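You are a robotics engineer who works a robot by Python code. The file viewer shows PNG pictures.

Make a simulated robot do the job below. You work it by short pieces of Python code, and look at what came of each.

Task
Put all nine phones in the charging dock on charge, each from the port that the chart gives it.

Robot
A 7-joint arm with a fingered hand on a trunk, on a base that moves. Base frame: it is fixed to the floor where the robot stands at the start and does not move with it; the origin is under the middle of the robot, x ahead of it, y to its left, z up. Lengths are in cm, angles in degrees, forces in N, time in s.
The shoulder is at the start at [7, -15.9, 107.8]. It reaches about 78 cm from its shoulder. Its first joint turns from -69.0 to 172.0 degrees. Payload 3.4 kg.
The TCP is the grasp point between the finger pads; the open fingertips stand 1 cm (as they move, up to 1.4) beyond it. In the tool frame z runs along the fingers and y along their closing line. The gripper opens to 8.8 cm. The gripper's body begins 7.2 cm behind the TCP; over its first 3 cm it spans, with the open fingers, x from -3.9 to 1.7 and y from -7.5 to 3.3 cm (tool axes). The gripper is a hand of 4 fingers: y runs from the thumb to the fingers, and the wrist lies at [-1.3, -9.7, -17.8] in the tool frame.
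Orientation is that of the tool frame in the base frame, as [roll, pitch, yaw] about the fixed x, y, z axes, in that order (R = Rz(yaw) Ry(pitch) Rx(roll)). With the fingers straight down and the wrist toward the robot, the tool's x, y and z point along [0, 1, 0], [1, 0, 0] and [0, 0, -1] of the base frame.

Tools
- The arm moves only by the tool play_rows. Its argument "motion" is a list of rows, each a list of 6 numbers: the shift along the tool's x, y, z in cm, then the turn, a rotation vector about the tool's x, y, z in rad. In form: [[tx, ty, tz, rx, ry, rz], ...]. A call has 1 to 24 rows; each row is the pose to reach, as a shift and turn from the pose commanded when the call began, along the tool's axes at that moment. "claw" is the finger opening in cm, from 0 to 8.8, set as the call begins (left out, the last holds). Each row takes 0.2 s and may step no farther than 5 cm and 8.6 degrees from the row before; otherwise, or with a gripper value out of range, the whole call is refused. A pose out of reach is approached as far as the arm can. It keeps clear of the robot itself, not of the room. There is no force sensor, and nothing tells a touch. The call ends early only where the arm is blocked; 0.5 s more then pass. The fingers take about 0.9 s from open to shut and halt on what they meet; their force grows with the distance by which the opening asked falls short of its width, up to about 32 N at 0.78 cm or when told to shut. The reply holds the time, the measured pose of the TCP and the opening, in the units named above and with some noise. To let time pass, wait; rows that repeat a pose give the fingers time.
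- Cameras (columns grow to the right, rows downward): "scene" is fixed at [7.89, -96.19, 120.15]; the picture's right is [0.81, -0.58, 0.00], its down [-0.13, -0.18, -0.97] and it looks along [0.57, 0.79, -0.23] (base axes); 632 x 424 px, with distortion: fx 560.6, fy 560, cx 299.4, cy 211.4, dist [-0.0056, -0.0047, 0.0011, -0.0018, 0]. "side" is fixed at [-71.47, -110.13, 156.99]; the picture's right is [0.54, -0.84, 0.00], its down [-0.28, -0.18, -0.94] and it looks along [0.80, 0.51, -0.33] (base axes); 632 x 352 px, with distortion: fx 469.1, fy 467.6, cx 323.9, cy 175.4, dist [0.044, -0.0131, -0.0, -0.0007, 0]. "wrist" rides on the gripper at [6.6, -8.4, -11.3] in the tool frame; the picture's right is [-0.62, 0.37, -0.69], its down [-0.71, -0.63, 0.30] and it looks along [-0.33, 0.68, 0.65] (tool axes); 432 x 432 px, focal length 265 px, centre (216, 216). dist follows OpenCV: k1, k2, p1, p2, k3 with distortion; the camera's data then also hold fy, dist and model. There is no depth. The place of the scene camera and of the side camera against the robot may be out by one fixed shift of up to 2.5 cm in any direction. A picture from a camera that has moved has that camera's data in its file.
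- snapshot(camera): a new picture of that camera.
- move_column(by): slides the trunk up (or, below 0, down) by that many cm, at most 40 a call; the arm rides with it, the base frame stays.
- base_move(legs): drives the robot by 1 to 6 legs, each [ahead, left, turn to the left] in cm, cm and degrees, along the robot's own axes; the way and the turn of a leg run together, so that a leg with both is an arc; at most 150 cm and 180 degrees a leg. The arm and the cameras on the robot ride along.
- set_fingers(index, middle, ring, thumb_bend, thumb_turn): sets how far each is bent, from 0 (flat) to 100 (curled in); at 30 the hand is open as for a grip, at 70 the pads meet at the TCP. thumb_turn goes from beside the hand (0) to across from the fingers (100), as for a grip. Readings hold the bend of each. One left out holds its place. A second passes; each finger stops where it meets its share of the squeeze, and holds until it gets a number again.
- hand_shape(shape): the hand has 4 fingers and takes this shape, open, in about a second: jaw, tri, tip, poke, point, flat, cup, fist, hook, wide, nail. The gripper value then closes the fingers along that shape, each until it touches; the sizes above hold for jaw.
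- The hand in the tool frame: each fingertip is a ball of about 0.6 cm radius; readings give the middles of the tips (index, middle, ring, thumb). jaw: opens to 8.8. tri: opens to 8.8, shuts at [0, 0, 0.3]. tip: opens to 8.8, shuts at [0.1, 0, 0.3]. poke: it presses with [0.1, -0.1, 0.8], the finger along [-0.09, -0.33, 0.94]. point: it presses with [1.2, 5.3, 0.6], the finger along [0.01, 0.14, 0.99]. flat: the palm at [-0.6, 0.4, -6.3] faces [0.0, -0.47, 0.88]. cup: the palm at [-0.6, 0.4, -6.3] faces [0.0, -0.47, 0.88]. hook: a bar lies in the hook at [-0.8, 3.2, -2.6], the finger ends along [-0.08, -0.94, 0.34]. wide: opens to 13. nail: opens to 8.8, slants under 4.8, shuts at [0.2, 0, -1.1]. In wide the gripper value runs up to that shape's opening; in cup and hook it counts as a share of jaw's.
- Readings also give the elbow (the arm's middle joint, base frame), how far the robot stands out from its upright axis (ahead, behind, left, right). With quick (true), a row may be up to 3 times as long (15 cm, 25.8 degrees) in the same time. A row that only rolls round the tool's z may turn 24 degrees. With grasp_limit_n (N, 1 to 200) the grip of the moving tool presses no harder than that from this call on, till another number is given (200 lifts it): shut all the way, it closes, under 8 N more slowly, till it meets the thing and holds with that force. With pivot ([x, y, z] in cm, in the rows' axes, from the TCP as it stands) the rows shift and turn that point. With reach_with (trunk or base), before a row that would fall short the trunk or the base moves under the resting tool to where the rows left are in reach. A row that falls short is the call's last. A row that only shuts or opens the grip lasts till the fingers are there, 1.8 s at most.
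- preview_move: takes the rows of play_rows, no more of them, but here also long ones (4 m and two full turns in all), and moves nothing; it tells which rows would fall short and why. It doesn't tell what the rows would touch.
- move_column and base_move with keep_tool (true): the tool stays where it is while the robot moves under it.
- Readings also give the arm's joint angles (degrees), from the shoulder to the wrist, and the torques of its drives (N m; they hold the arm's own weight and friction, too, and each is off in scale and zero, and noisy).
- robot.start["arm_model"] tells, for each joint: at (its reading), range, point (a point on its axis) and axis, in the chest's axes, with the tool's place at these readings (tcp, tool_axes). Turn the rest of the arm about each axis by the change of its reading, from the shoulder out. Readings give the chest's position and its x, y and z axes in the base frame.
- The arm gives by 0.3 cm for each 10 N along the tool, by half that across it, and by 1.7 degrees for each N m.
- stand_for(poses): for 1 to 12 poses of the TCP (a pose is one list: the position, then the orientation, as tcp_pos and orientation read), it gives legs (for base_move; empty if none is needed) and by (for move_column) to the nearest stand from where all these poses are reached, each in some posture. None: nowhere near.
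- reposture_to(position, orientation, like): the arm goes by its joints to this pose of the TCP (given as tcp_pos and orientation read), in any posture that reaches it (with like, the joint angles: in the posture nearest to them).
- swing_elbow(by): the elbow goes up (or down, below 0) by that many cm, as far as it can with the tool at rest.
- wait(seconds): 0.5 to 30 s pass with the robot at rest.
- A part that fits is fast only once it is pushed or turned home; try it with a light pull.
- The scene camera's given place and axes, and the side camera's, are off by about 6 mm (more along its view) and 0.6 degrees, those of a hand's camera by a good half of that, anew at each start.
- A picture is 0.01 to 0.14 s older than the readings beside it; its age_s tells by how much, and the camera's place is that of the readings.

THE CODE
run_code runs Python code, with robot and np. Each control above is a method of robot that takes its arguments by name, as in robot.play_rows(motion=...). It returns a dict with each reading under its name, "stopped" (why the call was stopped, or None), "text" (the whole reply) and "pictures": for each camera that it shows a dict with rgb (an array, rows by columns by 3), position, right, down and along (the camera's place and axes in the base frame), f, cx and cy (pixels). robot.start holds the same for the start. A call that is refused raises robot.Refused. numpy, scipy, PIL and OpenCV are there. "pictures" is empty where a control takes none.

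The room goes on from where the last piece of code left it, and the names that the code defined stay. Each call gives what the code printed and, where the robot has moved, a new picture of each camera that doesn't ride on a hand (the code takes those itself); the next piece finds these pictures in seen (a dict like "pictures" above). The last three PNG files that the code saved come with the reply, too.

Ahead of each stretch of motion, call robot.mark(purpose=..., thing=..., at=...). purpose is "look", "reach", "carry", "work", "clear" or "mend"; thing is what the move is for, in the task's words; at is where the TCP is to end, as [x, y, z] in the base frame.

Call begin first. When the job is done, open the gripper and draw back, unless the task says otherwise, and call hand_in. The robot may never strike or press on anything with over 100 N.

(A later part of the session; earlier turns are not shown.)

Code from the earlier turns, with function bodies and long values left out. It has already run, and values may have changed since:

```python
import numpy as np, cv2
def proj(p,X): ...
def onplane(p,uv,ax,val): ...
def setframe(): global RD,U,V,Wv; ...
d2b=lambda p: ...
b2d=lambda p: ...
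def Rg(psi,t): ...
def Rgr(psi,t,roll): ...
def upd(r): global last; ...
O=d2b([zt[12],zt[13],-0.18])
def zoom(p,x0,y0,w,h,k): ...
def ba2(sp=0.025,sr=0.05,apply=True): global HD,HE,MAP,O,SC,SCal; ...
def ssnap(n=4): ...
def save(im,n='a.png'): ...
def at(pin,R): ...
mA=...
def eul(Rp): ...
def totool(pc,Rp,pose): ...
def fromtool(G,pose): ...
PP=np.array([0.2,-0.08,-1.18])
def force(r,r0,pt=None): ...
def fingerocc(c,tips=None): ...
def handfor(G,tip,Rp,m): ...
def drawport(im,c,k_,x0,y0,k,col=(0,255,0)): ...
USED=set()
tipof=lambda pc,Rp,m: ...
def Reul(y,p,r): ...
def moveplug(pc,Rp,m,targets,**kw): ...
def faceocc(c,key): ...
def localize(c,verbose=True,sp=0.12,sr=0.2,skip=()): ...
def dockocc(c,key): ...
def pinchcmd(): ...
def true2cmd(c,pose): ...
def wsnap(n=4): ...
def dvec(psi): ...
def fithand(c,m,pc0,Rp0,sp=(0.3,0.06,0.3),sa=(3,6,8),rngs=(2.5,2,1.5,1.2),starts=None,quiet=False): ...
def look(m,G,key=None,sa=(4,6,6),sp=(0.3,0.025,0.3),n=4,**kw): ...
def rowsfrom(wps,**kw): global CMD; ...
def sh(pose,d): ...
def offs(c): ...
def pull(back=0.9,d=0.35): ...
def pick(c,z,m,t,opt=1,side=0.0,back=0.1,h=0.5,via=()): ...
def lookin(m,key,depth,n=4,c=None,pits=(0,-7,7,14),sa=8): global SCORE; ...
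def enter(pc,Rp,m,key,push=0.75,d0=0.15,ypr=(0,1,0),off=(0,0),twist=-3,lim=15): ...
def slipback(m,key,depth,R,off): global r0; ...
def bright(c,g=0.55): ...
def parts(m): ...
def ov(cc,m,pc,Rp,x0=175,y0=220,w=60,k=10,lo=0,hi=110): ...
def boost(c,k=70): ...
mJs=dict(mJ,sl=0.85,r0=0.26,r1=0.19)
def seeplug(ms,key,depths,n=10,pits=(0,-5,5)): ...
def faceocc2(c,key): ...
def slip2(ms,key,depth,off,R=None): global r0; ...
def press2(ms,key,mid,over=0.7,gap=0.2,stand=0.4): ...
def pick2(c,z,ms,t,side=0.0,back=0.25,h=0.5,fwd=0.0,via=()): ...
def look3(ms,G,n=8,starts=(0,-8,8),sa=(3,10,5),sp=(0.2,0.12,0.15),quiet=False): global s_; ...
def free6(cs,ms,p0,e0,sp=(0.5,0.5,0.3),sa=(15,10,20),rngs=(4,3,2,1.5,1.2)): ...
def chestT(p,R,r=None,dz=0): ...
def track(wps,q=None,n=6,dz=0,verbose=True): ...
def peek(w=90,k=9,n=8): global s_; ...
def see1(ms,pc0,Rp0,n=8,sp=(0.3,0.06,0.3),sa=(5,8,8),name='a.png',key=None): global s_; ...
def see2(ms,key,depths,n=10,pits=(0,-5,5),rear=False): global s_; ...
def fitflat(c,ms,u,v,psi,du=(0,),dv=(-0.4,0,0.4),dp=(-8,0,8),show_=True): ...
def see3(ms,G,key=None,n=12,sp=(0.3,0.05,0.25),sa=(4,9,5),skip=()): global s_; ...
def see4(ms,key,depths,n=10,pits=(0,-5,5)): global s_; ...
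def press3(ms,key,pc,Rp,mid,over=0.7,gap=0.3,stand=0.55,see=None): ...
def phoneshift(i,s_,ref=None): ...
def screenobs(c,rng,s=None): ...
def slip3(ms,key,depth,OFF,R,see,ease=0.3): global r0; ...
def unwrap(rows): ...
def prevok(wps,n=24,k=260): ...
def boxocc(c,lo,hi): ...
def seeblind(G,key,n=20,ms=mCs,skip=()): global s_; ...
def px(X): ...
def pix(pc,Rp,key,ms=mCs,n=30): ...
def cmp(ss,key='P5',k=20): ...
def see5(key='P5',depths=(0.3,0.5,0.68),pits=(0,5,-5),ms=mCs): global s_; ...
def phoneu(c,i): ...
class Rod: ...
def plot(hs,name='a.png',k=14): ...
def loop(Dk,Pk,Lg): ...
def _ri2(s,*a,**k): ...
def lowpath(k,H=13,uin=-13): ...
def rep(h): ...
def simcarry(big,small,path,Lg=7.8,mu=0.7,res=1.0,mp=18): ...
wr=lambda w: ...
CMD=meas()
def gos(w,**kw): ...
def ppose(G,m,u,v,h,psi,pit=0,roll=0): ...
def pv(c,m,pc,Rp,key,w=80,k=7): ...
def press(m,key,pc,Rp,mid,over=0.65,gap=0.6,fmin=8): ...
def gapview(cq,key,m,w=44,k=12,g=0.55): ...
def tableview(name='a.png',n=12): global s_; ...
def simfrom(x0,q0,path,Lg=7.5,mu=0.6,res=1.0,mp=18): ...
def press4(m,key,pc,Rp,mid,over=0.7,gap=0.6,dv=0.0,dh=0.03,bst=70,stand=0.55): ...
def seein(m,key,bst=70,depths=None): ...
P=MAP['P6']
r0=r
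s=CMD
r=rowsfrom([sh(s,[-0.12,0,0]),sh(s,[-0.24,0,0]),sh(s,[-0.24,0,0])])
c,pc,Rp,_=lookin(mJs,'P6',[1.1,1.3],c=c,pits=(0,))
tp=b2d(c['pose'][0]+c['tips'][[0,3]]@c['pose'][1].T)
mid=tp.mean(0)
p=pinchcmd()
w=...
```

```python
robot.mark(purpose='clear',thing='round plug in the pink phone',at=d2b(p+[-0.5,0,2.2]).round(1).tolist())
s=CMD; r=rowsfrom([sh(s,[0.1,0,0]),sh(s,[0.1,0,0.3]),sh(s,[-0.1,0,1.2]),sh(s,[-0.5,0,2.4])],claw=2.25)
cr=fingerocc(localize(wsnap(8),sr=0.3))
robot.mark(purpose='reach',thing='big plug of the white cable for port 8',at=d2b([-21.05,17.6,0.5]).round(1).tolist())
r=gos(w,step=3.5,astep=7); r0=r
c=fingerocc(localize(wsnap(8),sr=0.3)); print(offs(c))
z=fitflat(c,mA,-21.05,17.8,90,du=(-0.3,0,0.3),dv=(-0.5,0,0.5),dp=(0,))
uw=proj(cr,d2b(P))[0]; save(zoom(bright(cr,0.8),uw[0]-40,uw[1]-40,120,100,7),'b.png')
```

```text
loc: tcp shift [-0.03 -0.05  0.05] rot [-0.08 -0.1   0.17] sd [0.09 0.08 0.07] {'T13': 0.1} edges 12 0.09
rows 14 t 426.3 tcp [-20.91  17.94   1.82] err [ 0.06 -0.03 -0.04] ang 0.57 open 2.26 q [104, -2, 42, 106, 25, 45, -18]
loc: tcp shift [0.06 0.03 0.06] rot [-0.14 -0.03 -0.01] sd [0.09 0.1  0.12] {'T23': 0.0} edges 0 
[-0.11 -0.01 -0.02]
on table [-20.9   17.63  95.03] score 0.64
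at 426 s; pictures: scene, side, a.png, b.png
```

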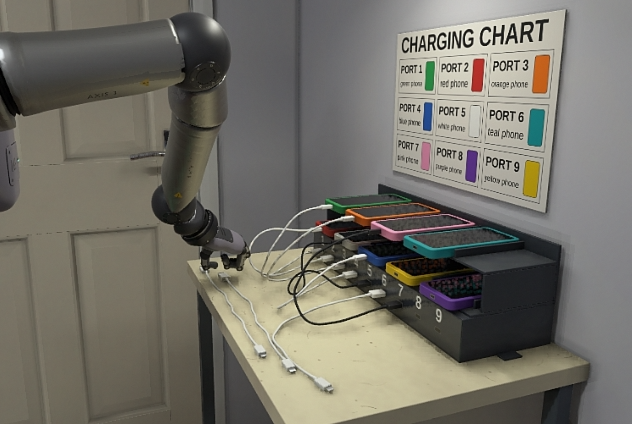

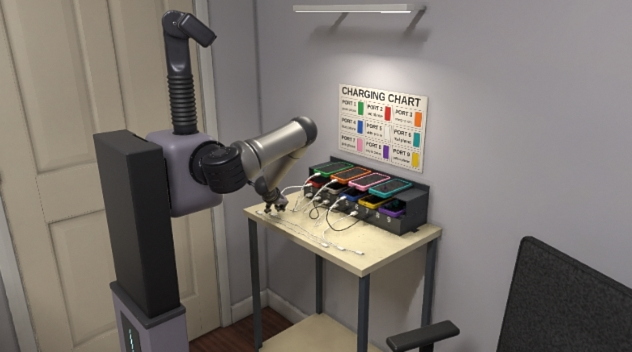

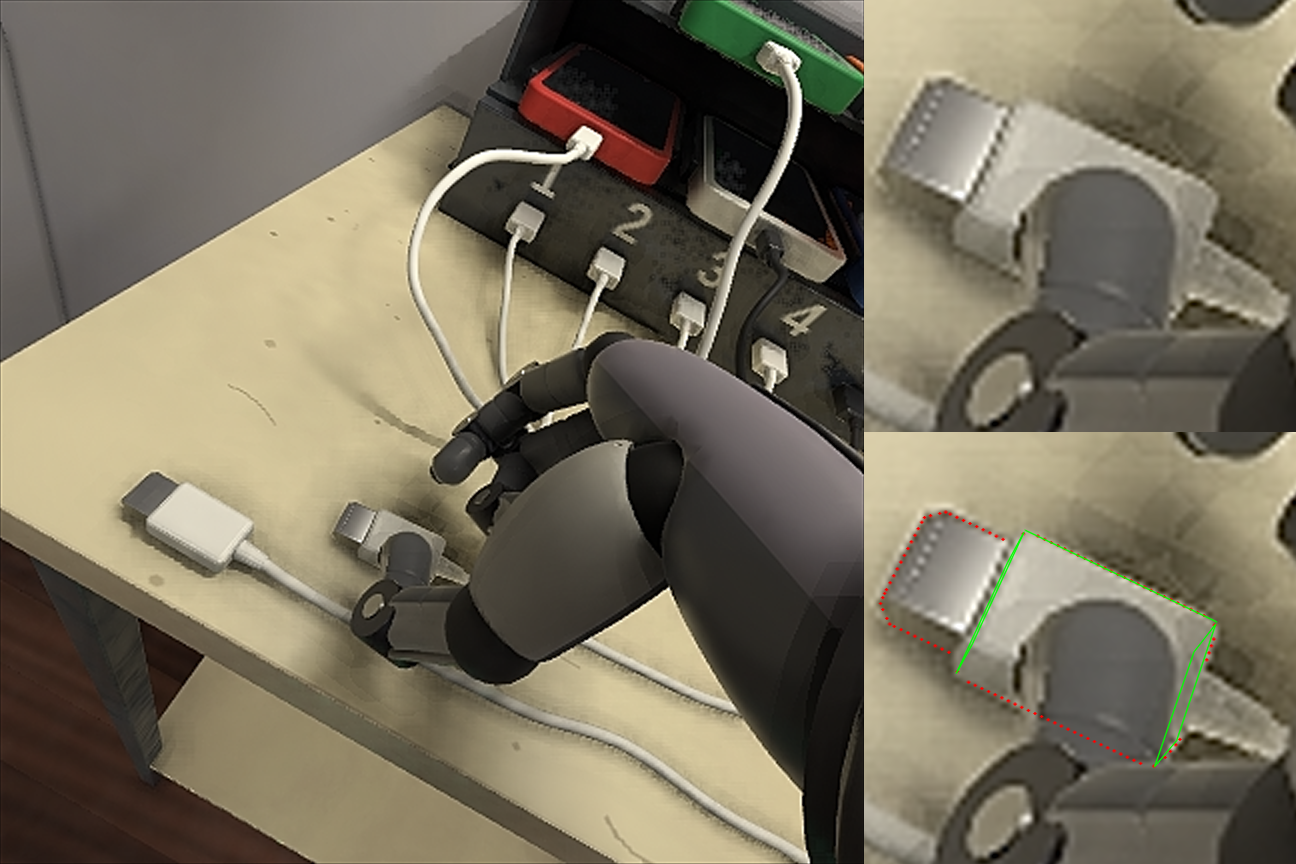

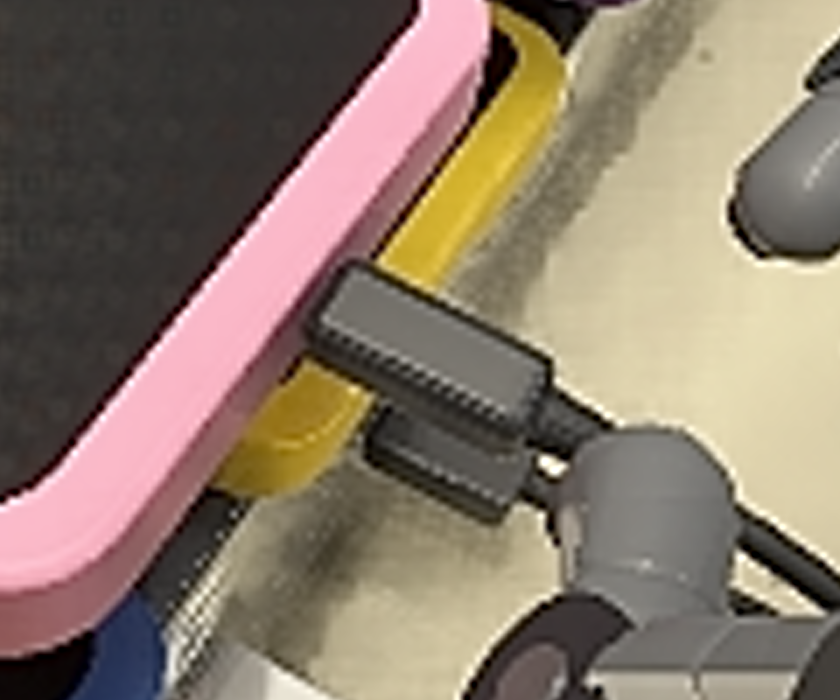

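```python
z[2]=93.5
c,pc,Rp,G=pick(c,z,mA,27.5,back=0.15)
uw=proj(c,pc)[0]; save(ov(c,mA,pc,Rp,x0=int(uw[0]-45),y0=int(uw[1]-37),w=80,k=7,hi=240))
```

```text
rows 3 t 427.2 tcp [-20.81  17.71  -0.24] err [ 0.14 -0.14  0.42] ang 0.38 open 2.32 q [100, -1, 41, 103, 18, 41, -18]
down [[-19.07, 17.46, 0.84], [-22.6, 17.24, 0.93]] [-0.58  0.38  9.57]
grip t 428.4 None open 1.32 tips [0.37, 0.94, -1.09] [0.28, -1.51, -1.17] dock [[-19.86, 17.58, 0.67], [-22.3, 17.3, 0.7]]
[-0.1  -0.04  7.78]
loc: tcp shift [0. 0. 0.] rot [0. 0. 0.] sd [0.12 0.12 0.12]  edges 0 
fit d [ 0.15 -0.03  0.01  0.05 -0.31  1.26] sd [1.71 0.89 0.67] rms 0.15 score 0.75
plug [-21.05  17.59   0.43] [94.76  0.31  0.05] inhand [ 0.34 -0.25 -0.84] tips mid [-21.08  17.44   0.68]
at 428 s; pictures: scene, side, a.png
```

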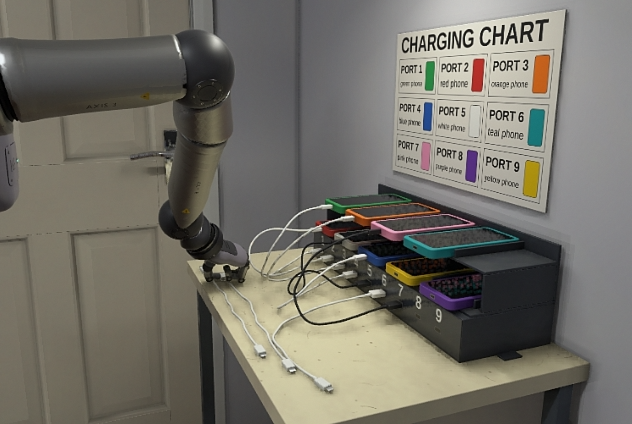

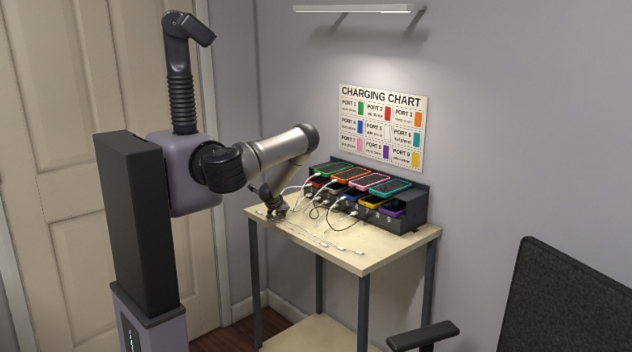

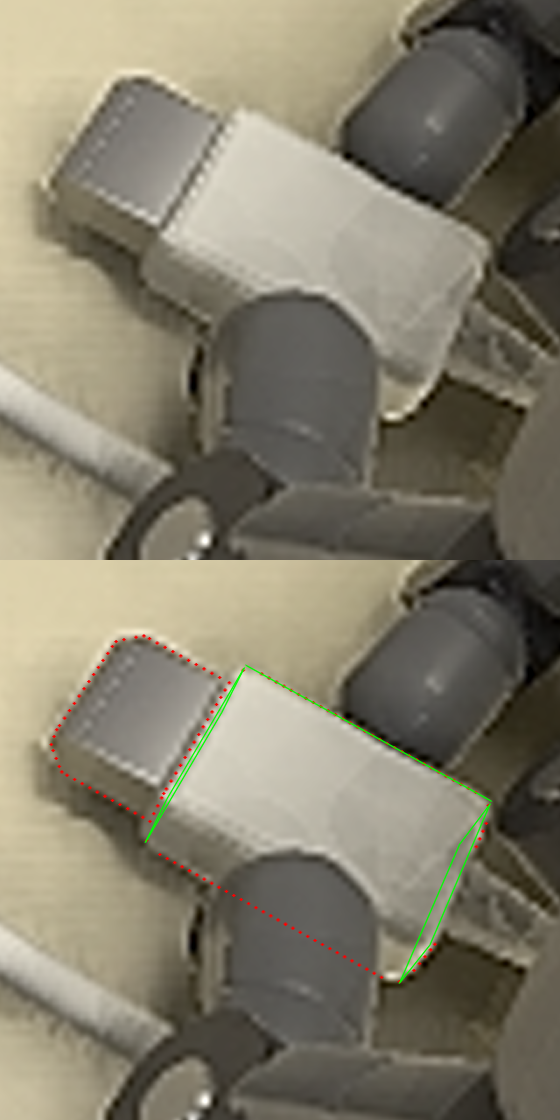

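```python
P=MAP['D8']
robot.mark(purpose='carry',thing='big plug to port 8',at=d2b(P+[-1.5,0,0]).round(1).tolist())
s=CMD; r=rowsfrom([sh(s,[0,0,0.8]),sh(s,[0,0,1.6]),sh(s,[0,-0.2,2.5])])
w=[ppose(G,mA,*q) for q in((-21,16,6,92,3),(-21,12,12,85,5),(-19.5,1,19,50,10),(-15,-9.5,19,-8,10),(-10.5,-15.5,13,-22,5),(-8,-16,7,-10,4,1),(-5.6,-15,3.0,0,3.5,2))]
print(prevok(w)); track(w)
r=gos(w,step=3.2,astep=6.5); r0=r
c,pc,Rp,G2=look(mA,G,'D8',n=8,sr=0.3,sa=(3,8,6))
uw=proj(c,pc)[0]; b=zoom(bright(c,0.8),0,0,432,432,2.5); drawport(b,c,'D8',0,0,2.5); save(np.hstack([b,ov(c,mA,pc,Rp,x0=int(uw[0]-45),y0=int(uw[1]-37),w=90,k=6,hi=240)])); tableview('b.png')
```

```text
(23, 'every row is in reach')
[-20.8  16.1   5.1] [ 93  18  59 113  25  50 -42] err 0.00 worst 0.00 margin 31
[-20.7  12.1  11.1] [102  27  60 124  31  55 -39] err 0.00 worst 0.00 margin 20
[-19.2   1.   18.1] [120  35  55 137  43  75 -13] err 0.00 worst 0.00 margin 7
[-14.8  -9.8  18.1] [132  12  39 114  86  82  18] err 0.00 worst 0.00 margin 30
[-10.4 -15.8  12.1] [120  11  32  94  92  79  11] err 0.00 worst 0.00 margin 34
[ -7.9 -16.3   6.1] [111  14  31  90  78  71   8] err 0.00 worst 0.00 margin 37
[ -5.5 -15.2   2.1] [103  16  33  85  68  65   2] err 0.00 worst 0.00 margin 39
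rows 26 t 436.0 tcp [ -5.37 -15.25   2.1 ] err [ 0.09 -0.03  0.  ] ang 0.38 open 1.07 q [102, 17, 36, 84, 66, 67, 2]
loc: tcp shift [-0.02 -0.03  0.  ] rot [-0.05 -0.48  0.28] sd [0.04 0.02 0.02] {'P7': 0.2, 'D8': 0.0, 'D9': 0.0, 'P9': 0.2, 'n7': 0.8, 'n8': 0.7, 'n9': 0.5} edges 56 0.17
fit d [-0.01 -0.   -0.1   0.11 -4.02  3.09] sd [1.83 1.47 1.09] rms 0.15 score 0.68
tip [ -3.44 -14.94   3.17] ypr [2.77 7.38 1.34] inhand [ 0.28 -0.25 -0.75] tips mid [ 0.19 -0.19 -1.07]
at 436 s; pictures: scene, side, a.png, b.png
```

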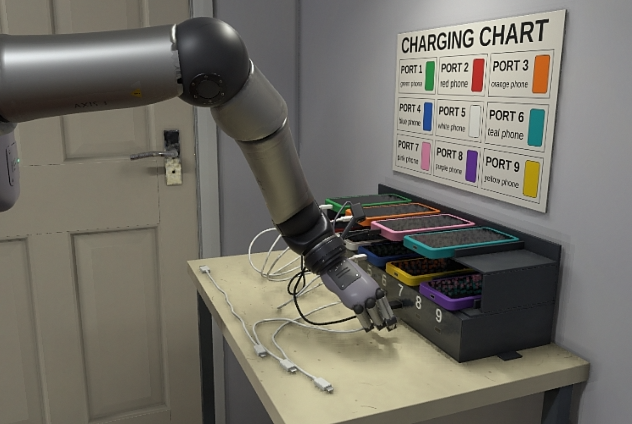

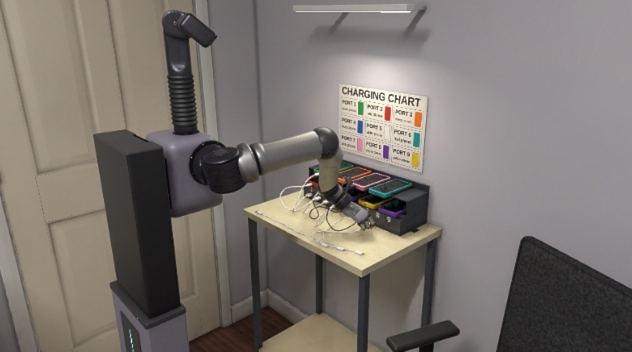

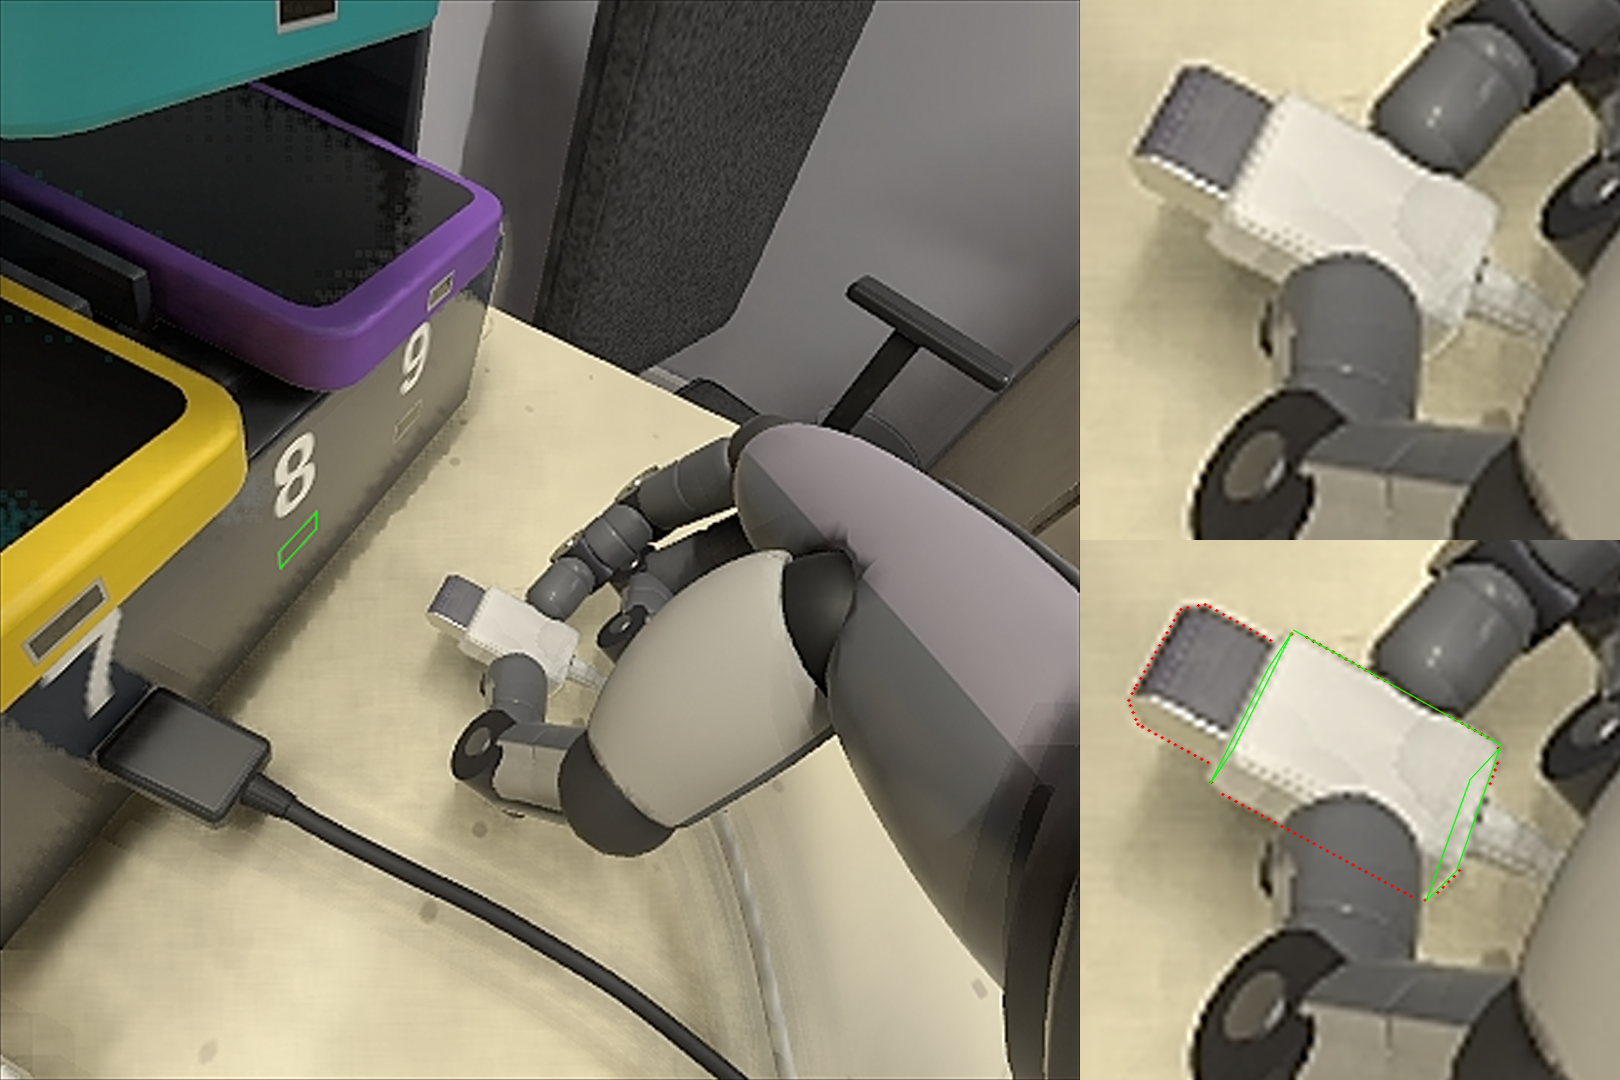

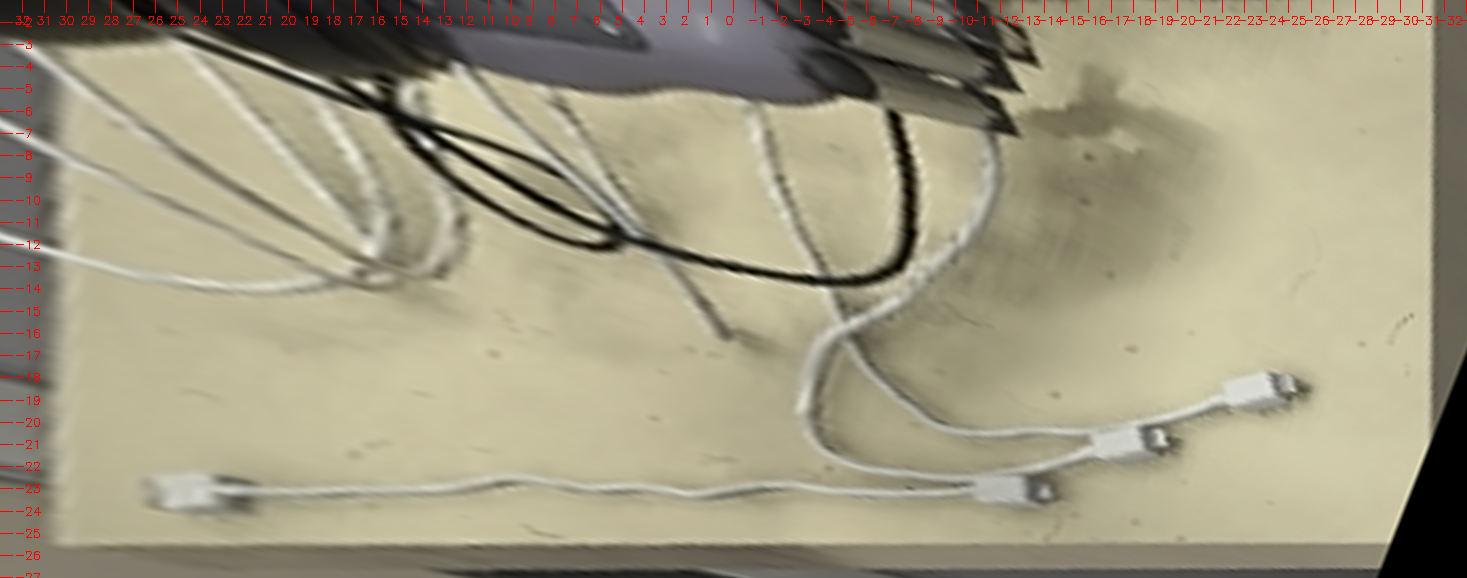

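```python
xh,Rh=handfor(G2,P+[0.5,0,0],Reul(0,3.5,1.5),mA); print('cam at entry',b2d(xh+Rh@np.array([6.6,-8.4,-11.3])),'now',b2d(c['position']))
r=moveplug(pc,Rp,mA,[(P+[-0.6,0,0.03],Reul(0.8,4,1.5))],step=0.9,astep=3,hold=1); r0=r
c,pc,Rp,G3=look(mA,G2,'D8',n=8,sr=0.3,sa=(3,6,6),sp=(0.2,0.025,0.15)); pv(c,mA,pc,Rp,'D8',w=90,k=7)
s_=ssnap(8); uv=proj(s_,c['position'])[0]; save(zoom(bright(s_,0.7),uv[0]-50,uv[1]-35,110,80,9),'b.png')
```

```text
cam at entry [-0.18 -7.25 14.88] now [-5.55 -7.05 15.24]
rows 5 t 437.3 tcp [ -2.42 -15.15   1.67] err [0.27 0.06 0.05] ang 0.25 open 1.08 q [98, 14, 38, 70, 73, 67, -10]
loc: tcp shift [-0.05 -0.08 -0.1 ] rot [-0.01 -0.15 -0.04] sd [0.02 0.02 0.01] {'P7': 0.5, 'P8': 0.0} edges 40 0.07
fit d [-0.   -0.    0.    0.48  0.4  -0.25] sd [1.73 1.34 0.99] rms 0.18 score 0.81
tip [ -0.46 -14.97   2.52] ypr [0.83 3.9  2.31] inhand [ 0.28 -0.25 -0.75] tips mid [ 0.21 -0.22 -1.16]
at 437 s; pictures: scene, side, a.png, b.png
```

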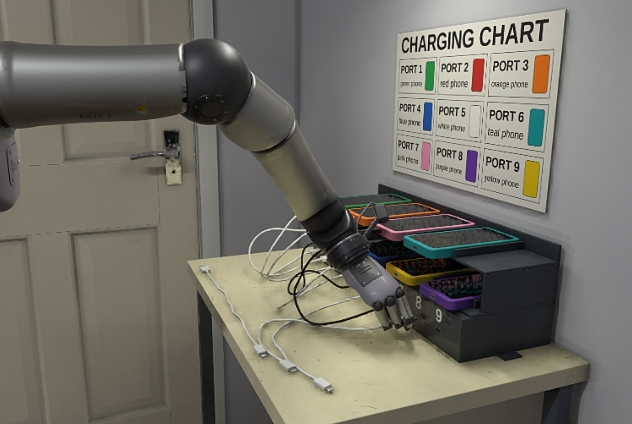

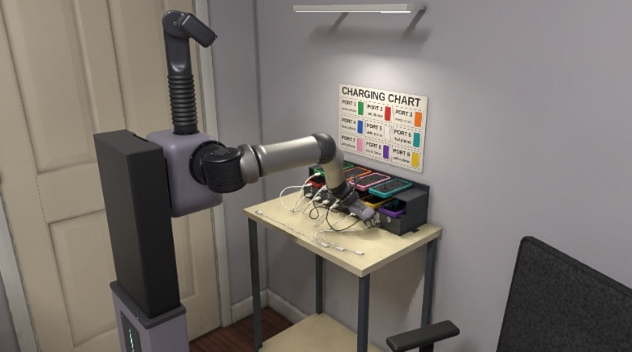

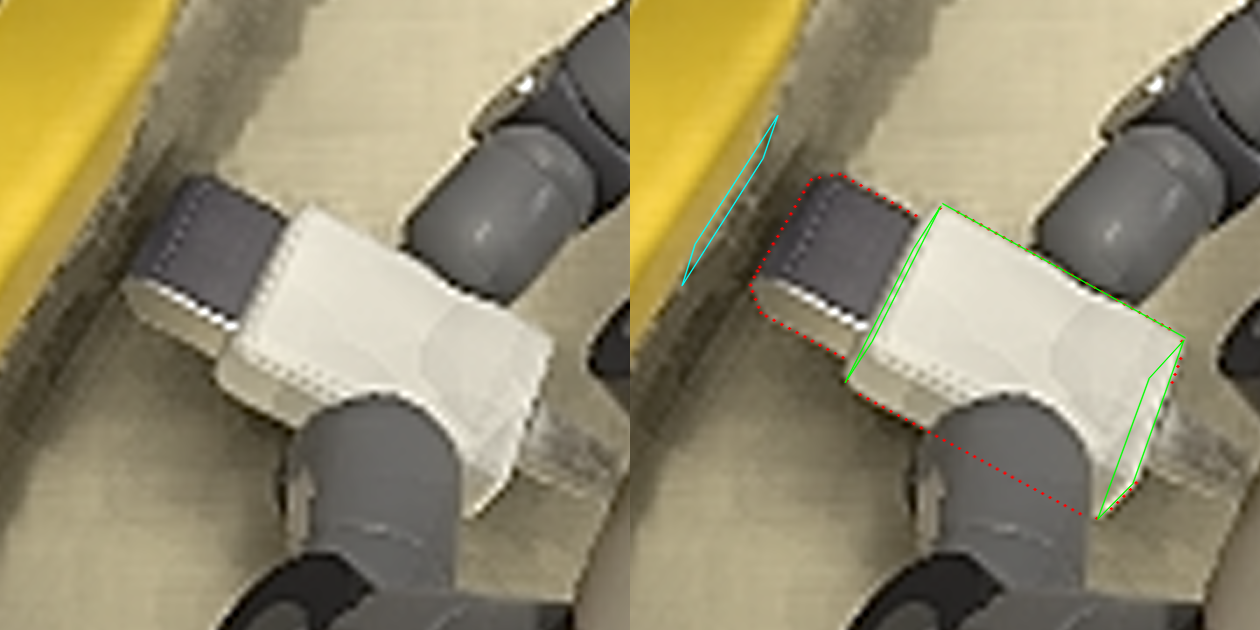

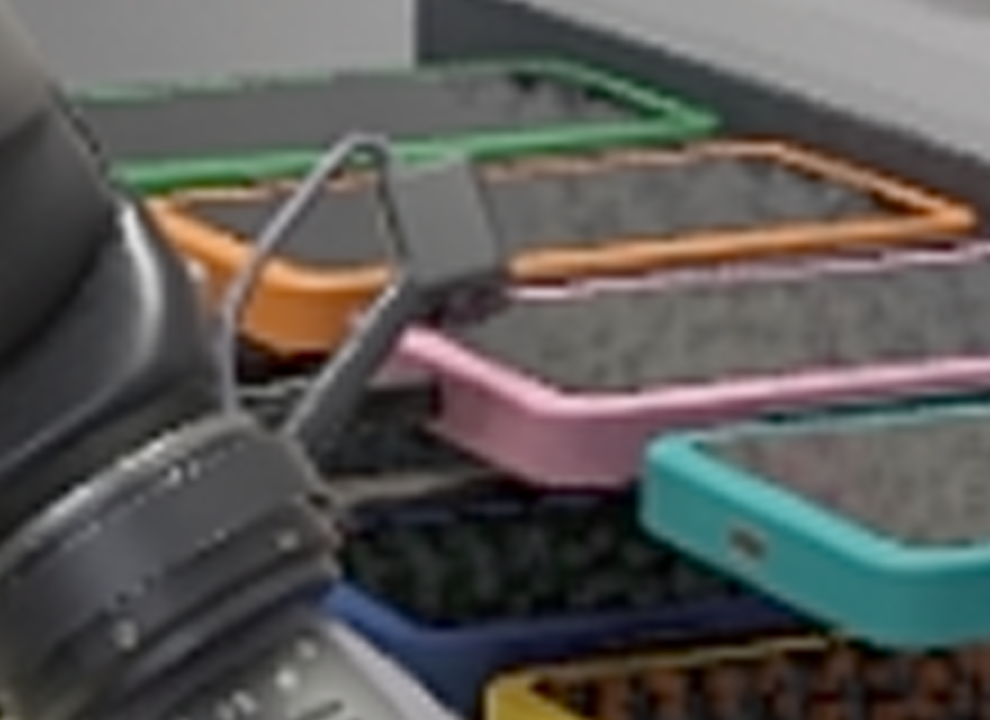

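```python
robot.mark(purpose='work',thing='big plug into port 8',at=d2b(P+[-1.2,0,0]).round(1).tolist())
ok=enter(pc,Rp,mA,'D8',push=0.55,ypr=(0,3.5,1.5),twist=-1.5,lim=12)
if ok:
    c=dockocc(faceocc(fingerocc(localize(wsnap(8),sr=0.3)),'D8'),'D8'); pc,Rp=fithand(c,mA,*fromtool(G3,c['pose']),sp=(0.3,0.06,0.2),sa=(4,6,4)); print(tipof(pc,Rp,mA),eul(Rp),totool(pc,Rp,c['pose'])[0]); pv(c,mA,pc,Rp,'D8',w=90,k=7)
```

```text
rows 2 t 438.3 tcp [ -1.84 -15.19   1.71] err [0.25 0.03 0.05] ang 0.17 open 1.1 q [96, 12, 39, 67, 75, 68, -12]
mouth F [-0.21  0.65  0.28]
rows 4 t 439.4 tcp [ -1.62 -15.27   1.75] err [-0.08 -0.04  0.09] ang 0.22 open 1.11 q [95, 11, 39, 64, 76, 68, -13]
F [-5.74  1.2  -0.4 ]
loc: tcp shift [ 0. -0.  0.] rot [0. 0. 0.] sd [0.12 0.12 0.12]  edges 0 
fit d [ 0.01  0.   -0.01 -0.02  0.1   0.06] sd [2.66 3.96 2.63] rms 0.03 score 0.07
[  0.41 -15.09   2.67] [-1.68  3.43  1.79] [ 0.28 -0.25 -0.74]
at 439 s; pictures: scene, side, a.png
```

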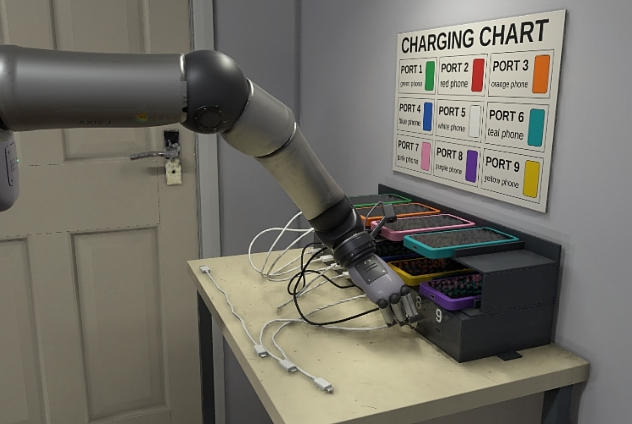

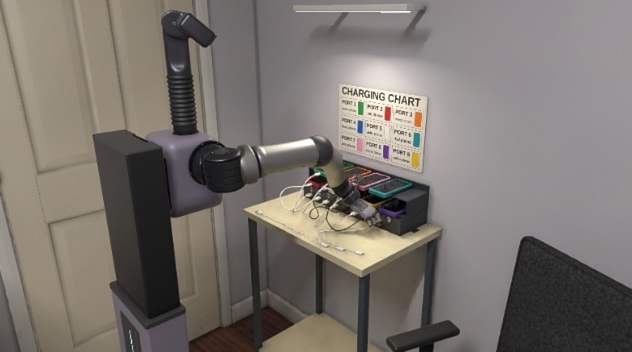

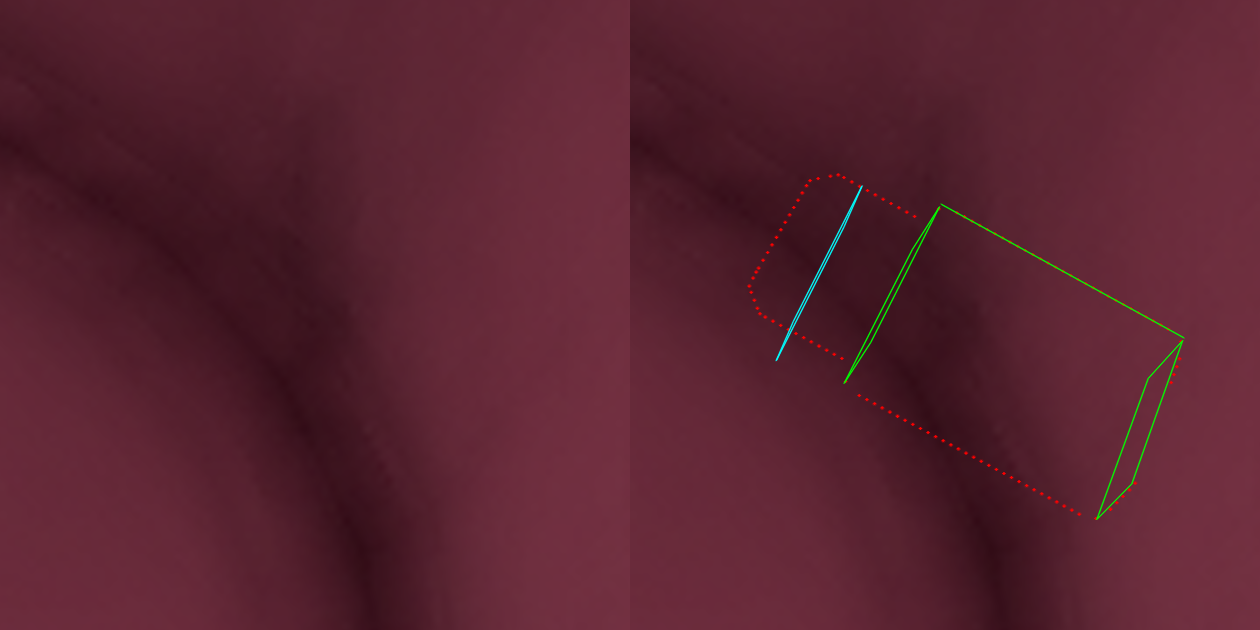

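```python
c,pc,Rp,mid=slipback(mA,'D8',0.3,Rgr(0,32,2),np.array([0,-0.05,0])); pv(c,mA,pc,Rp,'D8',w=90,k=7)
```

```text
rows 3 t 440.6 tcp [ -3.1  -15.14   1.43] err [ 0.26 -0.05  0.05] ang 0.29 open 2.11 q [99, 15, 36, 77, 66, 65, -1]
loc: tcp shift [-0.1   0.   -0.08] rot [ 0.05 -0.41  0.21] sd [0.04 0.03 0.03] {'P7': 0.2, 'D8': 0.6, 'P9': 0.9, 'n8': 1.1} edges 63 0.23
depth 0.34 tip [  0.34 -14.99   2.57] ypr [-2.3   6.86 -0.05] rear [ -2.91 -14.86   2.17] score 0.16
tips mid [ -3.61 -15.14   2.36]
at 441 s; pictures: scene, side, a.png
```

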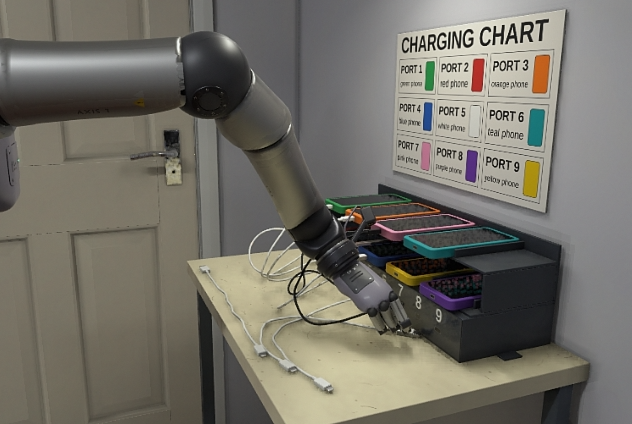

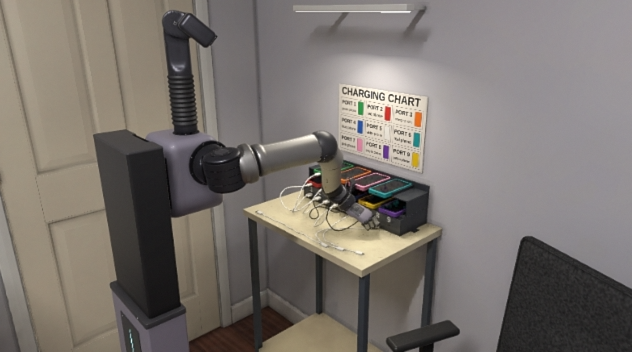

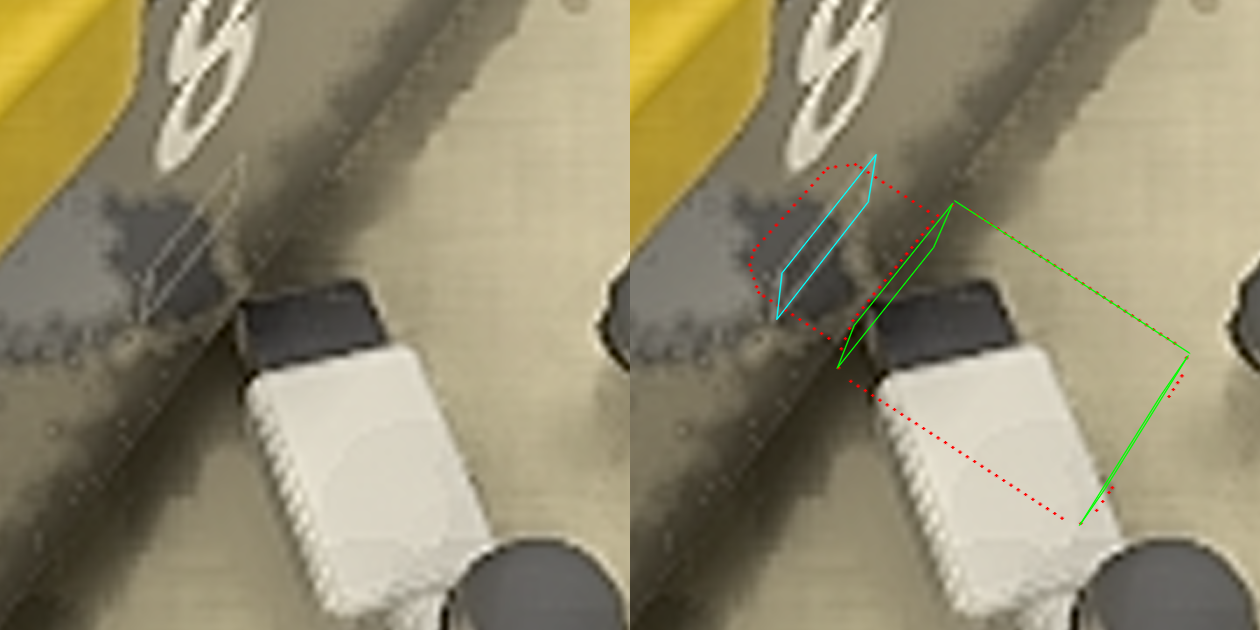

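```python
c=fingerocc(localize(wsnap(12),sr=0.3)); print(offs(c))
for px in ((250,372),(410,347),(335,615),(490,545)):
    uw=proj(c,pc+Rp[:,0]*0.6)[0]; q=np.array([int(uw[0]-45),int(uw[1]-45)])+np.array(px)/7
    print(px,b2d(onplane(c,q,2,O[2]+0.75)))
b=zoom(bright(c,0.8),0,0,432,432,2.5); drawport(b,c,'D8',0,0,2.5); save(b,'b.png')
s_=ssnap(12); uv=proj(s_,d2b([-3,-15,0]))[0]; save(zoom(bright(s_,0.7),uv[0]-160,uv[1]-55,220,130,7),'c.png')
```

```text
loc: tcp shift [-0.13  0.02 -0.05] rot [ 0.15 -0.44  0.28] sd [0.04 0.03 0.04] {'P7': 0.4, 'D8': 0.4, 'P9': 0.1, 'n8': 0.9} edges 62 0.17
[-0.14  0.02 -0.  ]
(250, 372) [ -0.63 -15.19   0.75]
(410, 347) [ -1.69 -16.17   0.75]
(335, 615) [ -2.33 -13.57   0.75]
(490, 545) [ -3.15 -14.77   0.75]
at 441 s; pictures: b.png, c.png
```

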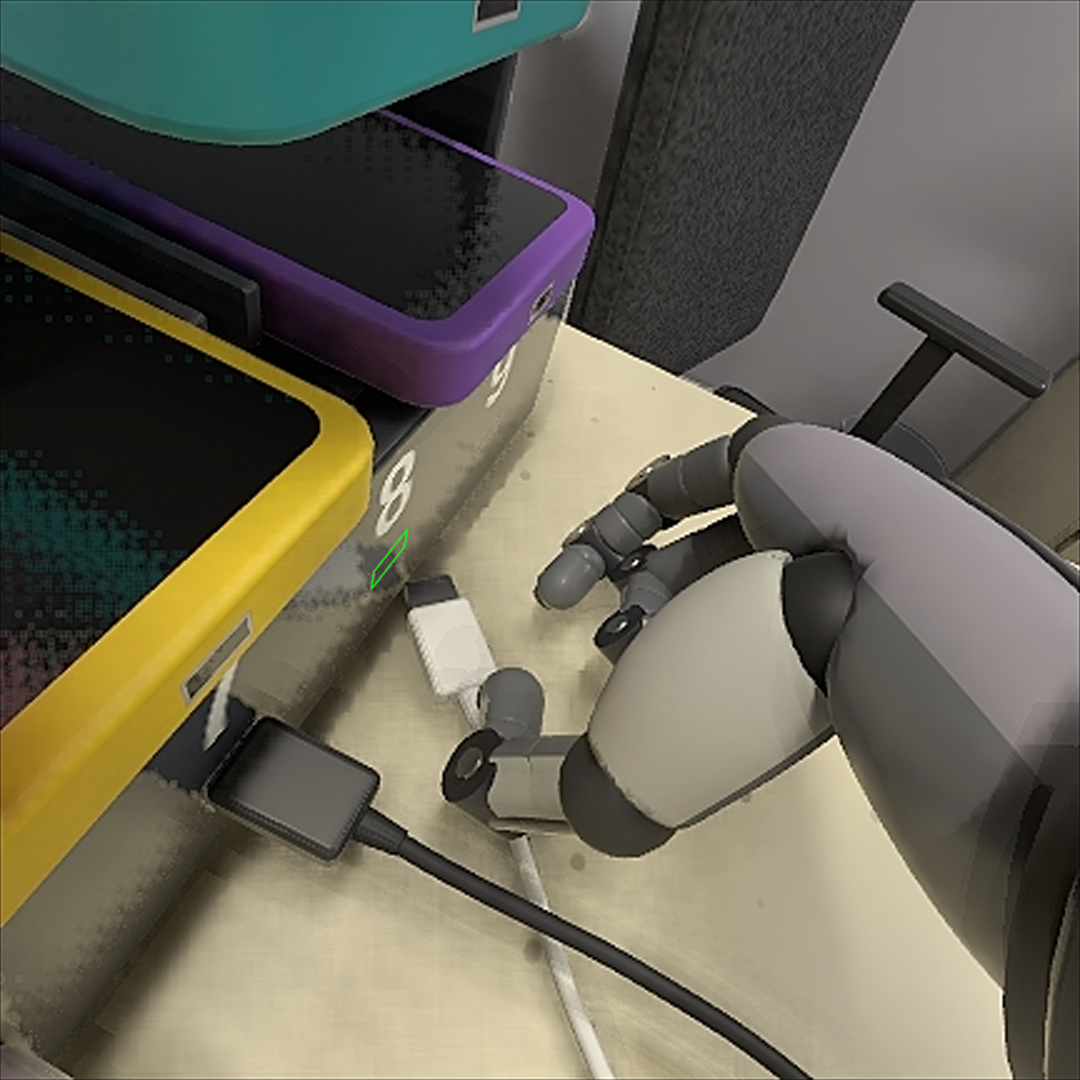

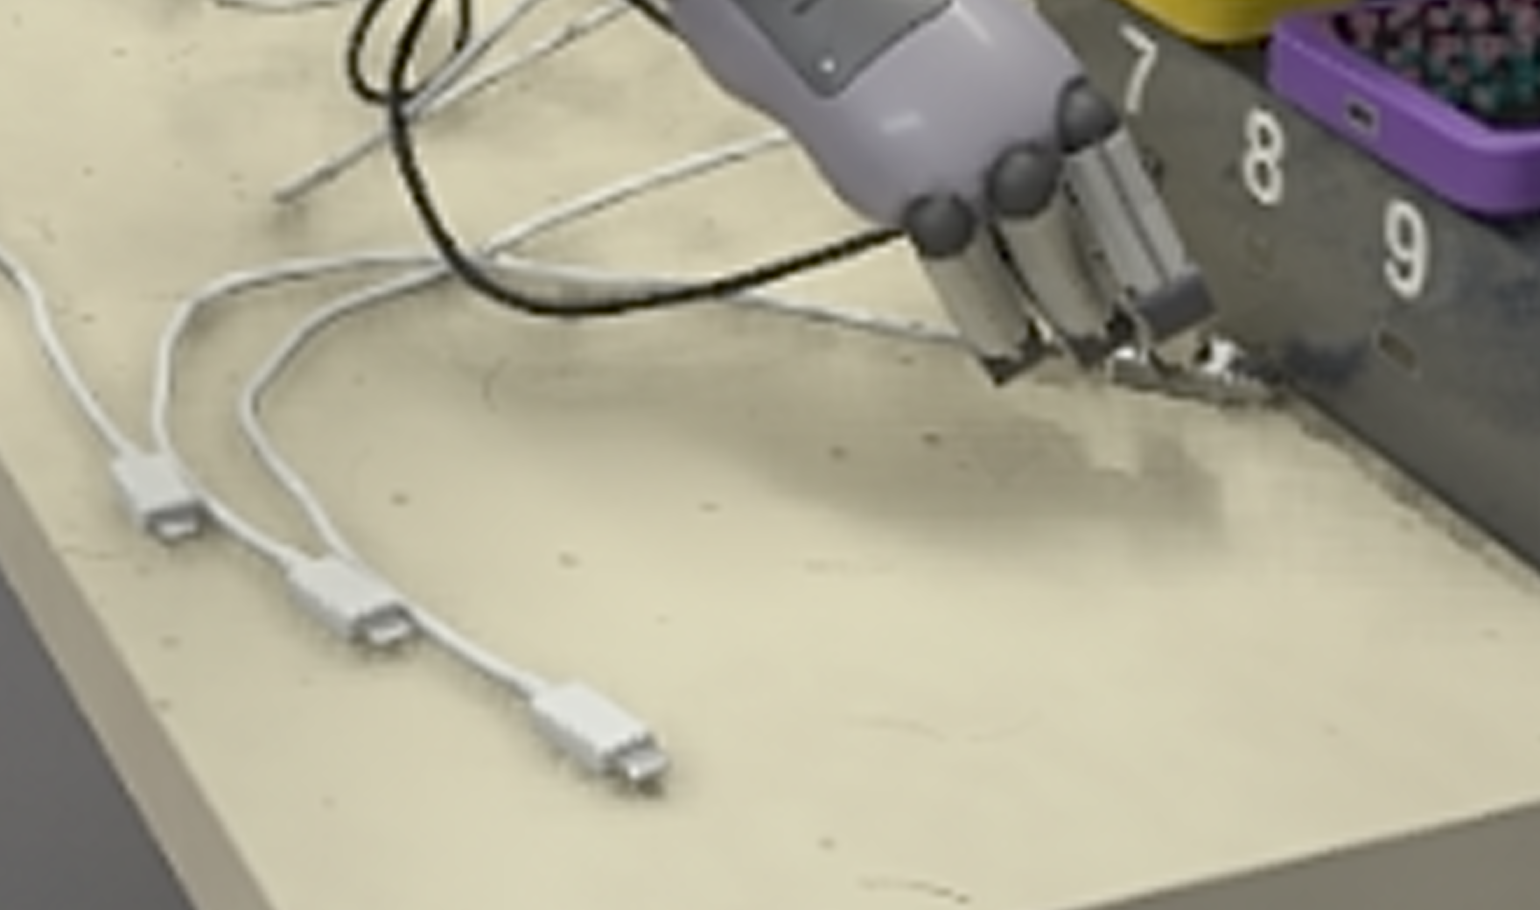

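```python
z=fitflat(c,mA,-1.95,-14.95,-44,du=(0,),dv=(0,),dp=(0,),show_=False)
a_=dvec(z[2]); n_=dvec(z[2]+90); C_=np.array([z[0],z[1],0]); T0=C_-0.8*a_+1.5*n_; print('thumb at',T0)
R=Rg(5,34); thumb=np.array([0.2,-2.25,-1.08]); x=d2b(T0+[0,0,0.8])-R@thumb
for nm,q in (('lens',[6.6,-8.4,-11.3]),('cam body',[7.0,-9.2,-12.1]),('index',[0.15,2.2,-0.9]),('pinch',PP)): print(nm,b2d(x+R@np.array(q)))
robot.mark(purpose='mend',thing='fallen big plug for port 8',at=x.round(1).tolist())
w=[true2cmd(c,(x+Wv*1.3,R))]; print(prevok(w))
r=gos(w,claw=3.2,step=0.8,astep=3,hold=1); r0=r
c=fingerocc(localize(wsnap(8),sr=0.3)); print(offs(c),b2d(c['pose'][0]+c['tips']@c['pose'][1].T),c['tips'])
z=fitflat(c,mA,*z,du=(0,),dv=(0,),dp=(0,))
s_=ssnap(8); uv=proj(s_,c['position'])[0]; save(zoom(bright(s_,0.7),uv[0]-70,uv[1]-35,150,150,7),'b.png')
```

```text
on table [ -1.94 -15.02 -41.39] score 0.44
thumb at [ -1.55 -13.36   0.  ]
lens [-2.49 -7.27 12.85]
cam body [-2.68 -6.48 13.74]
index [ -1.1  -17.79   0.62]
pinch [ -1.42 -15.53   0.88]
(1, 'every row is in reach')
rows 4 t 441.9 tcp [ -0.78 -15.54   1.18] err [ 0.27 -0.01  0.09] ang 0.14 open 3.23 q [98, 14, 34, 73, 61, 60, -3]
loc: tcp shift [-0.12  0.17 -0.07] rot [ 0.01 -0.04 -0.18] sd [0.03 0.03 0.03] {'P7': 0.8, 'P9': 0.2} edges 64 0.17
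[-0.14 -0.16 -0.01] [[ -1.12 -17.62   1.98]
 [ -3.83 -15.36   3.89]
 [ -5.35 -15.21   3.77]
 [ -1.73 -13.17   2.18]] [[ 0.16  2.21 -0.96]
 [-0.82 -0.3  -3.94]
 [-2.13 -0.59 -4.69]
 [ 0.09 -2.28 -1.22]]
on table [ -1.93 -14.81 -42.61] score 0.69
at 442 s; pictures: scene, side, a.png, b.png
```

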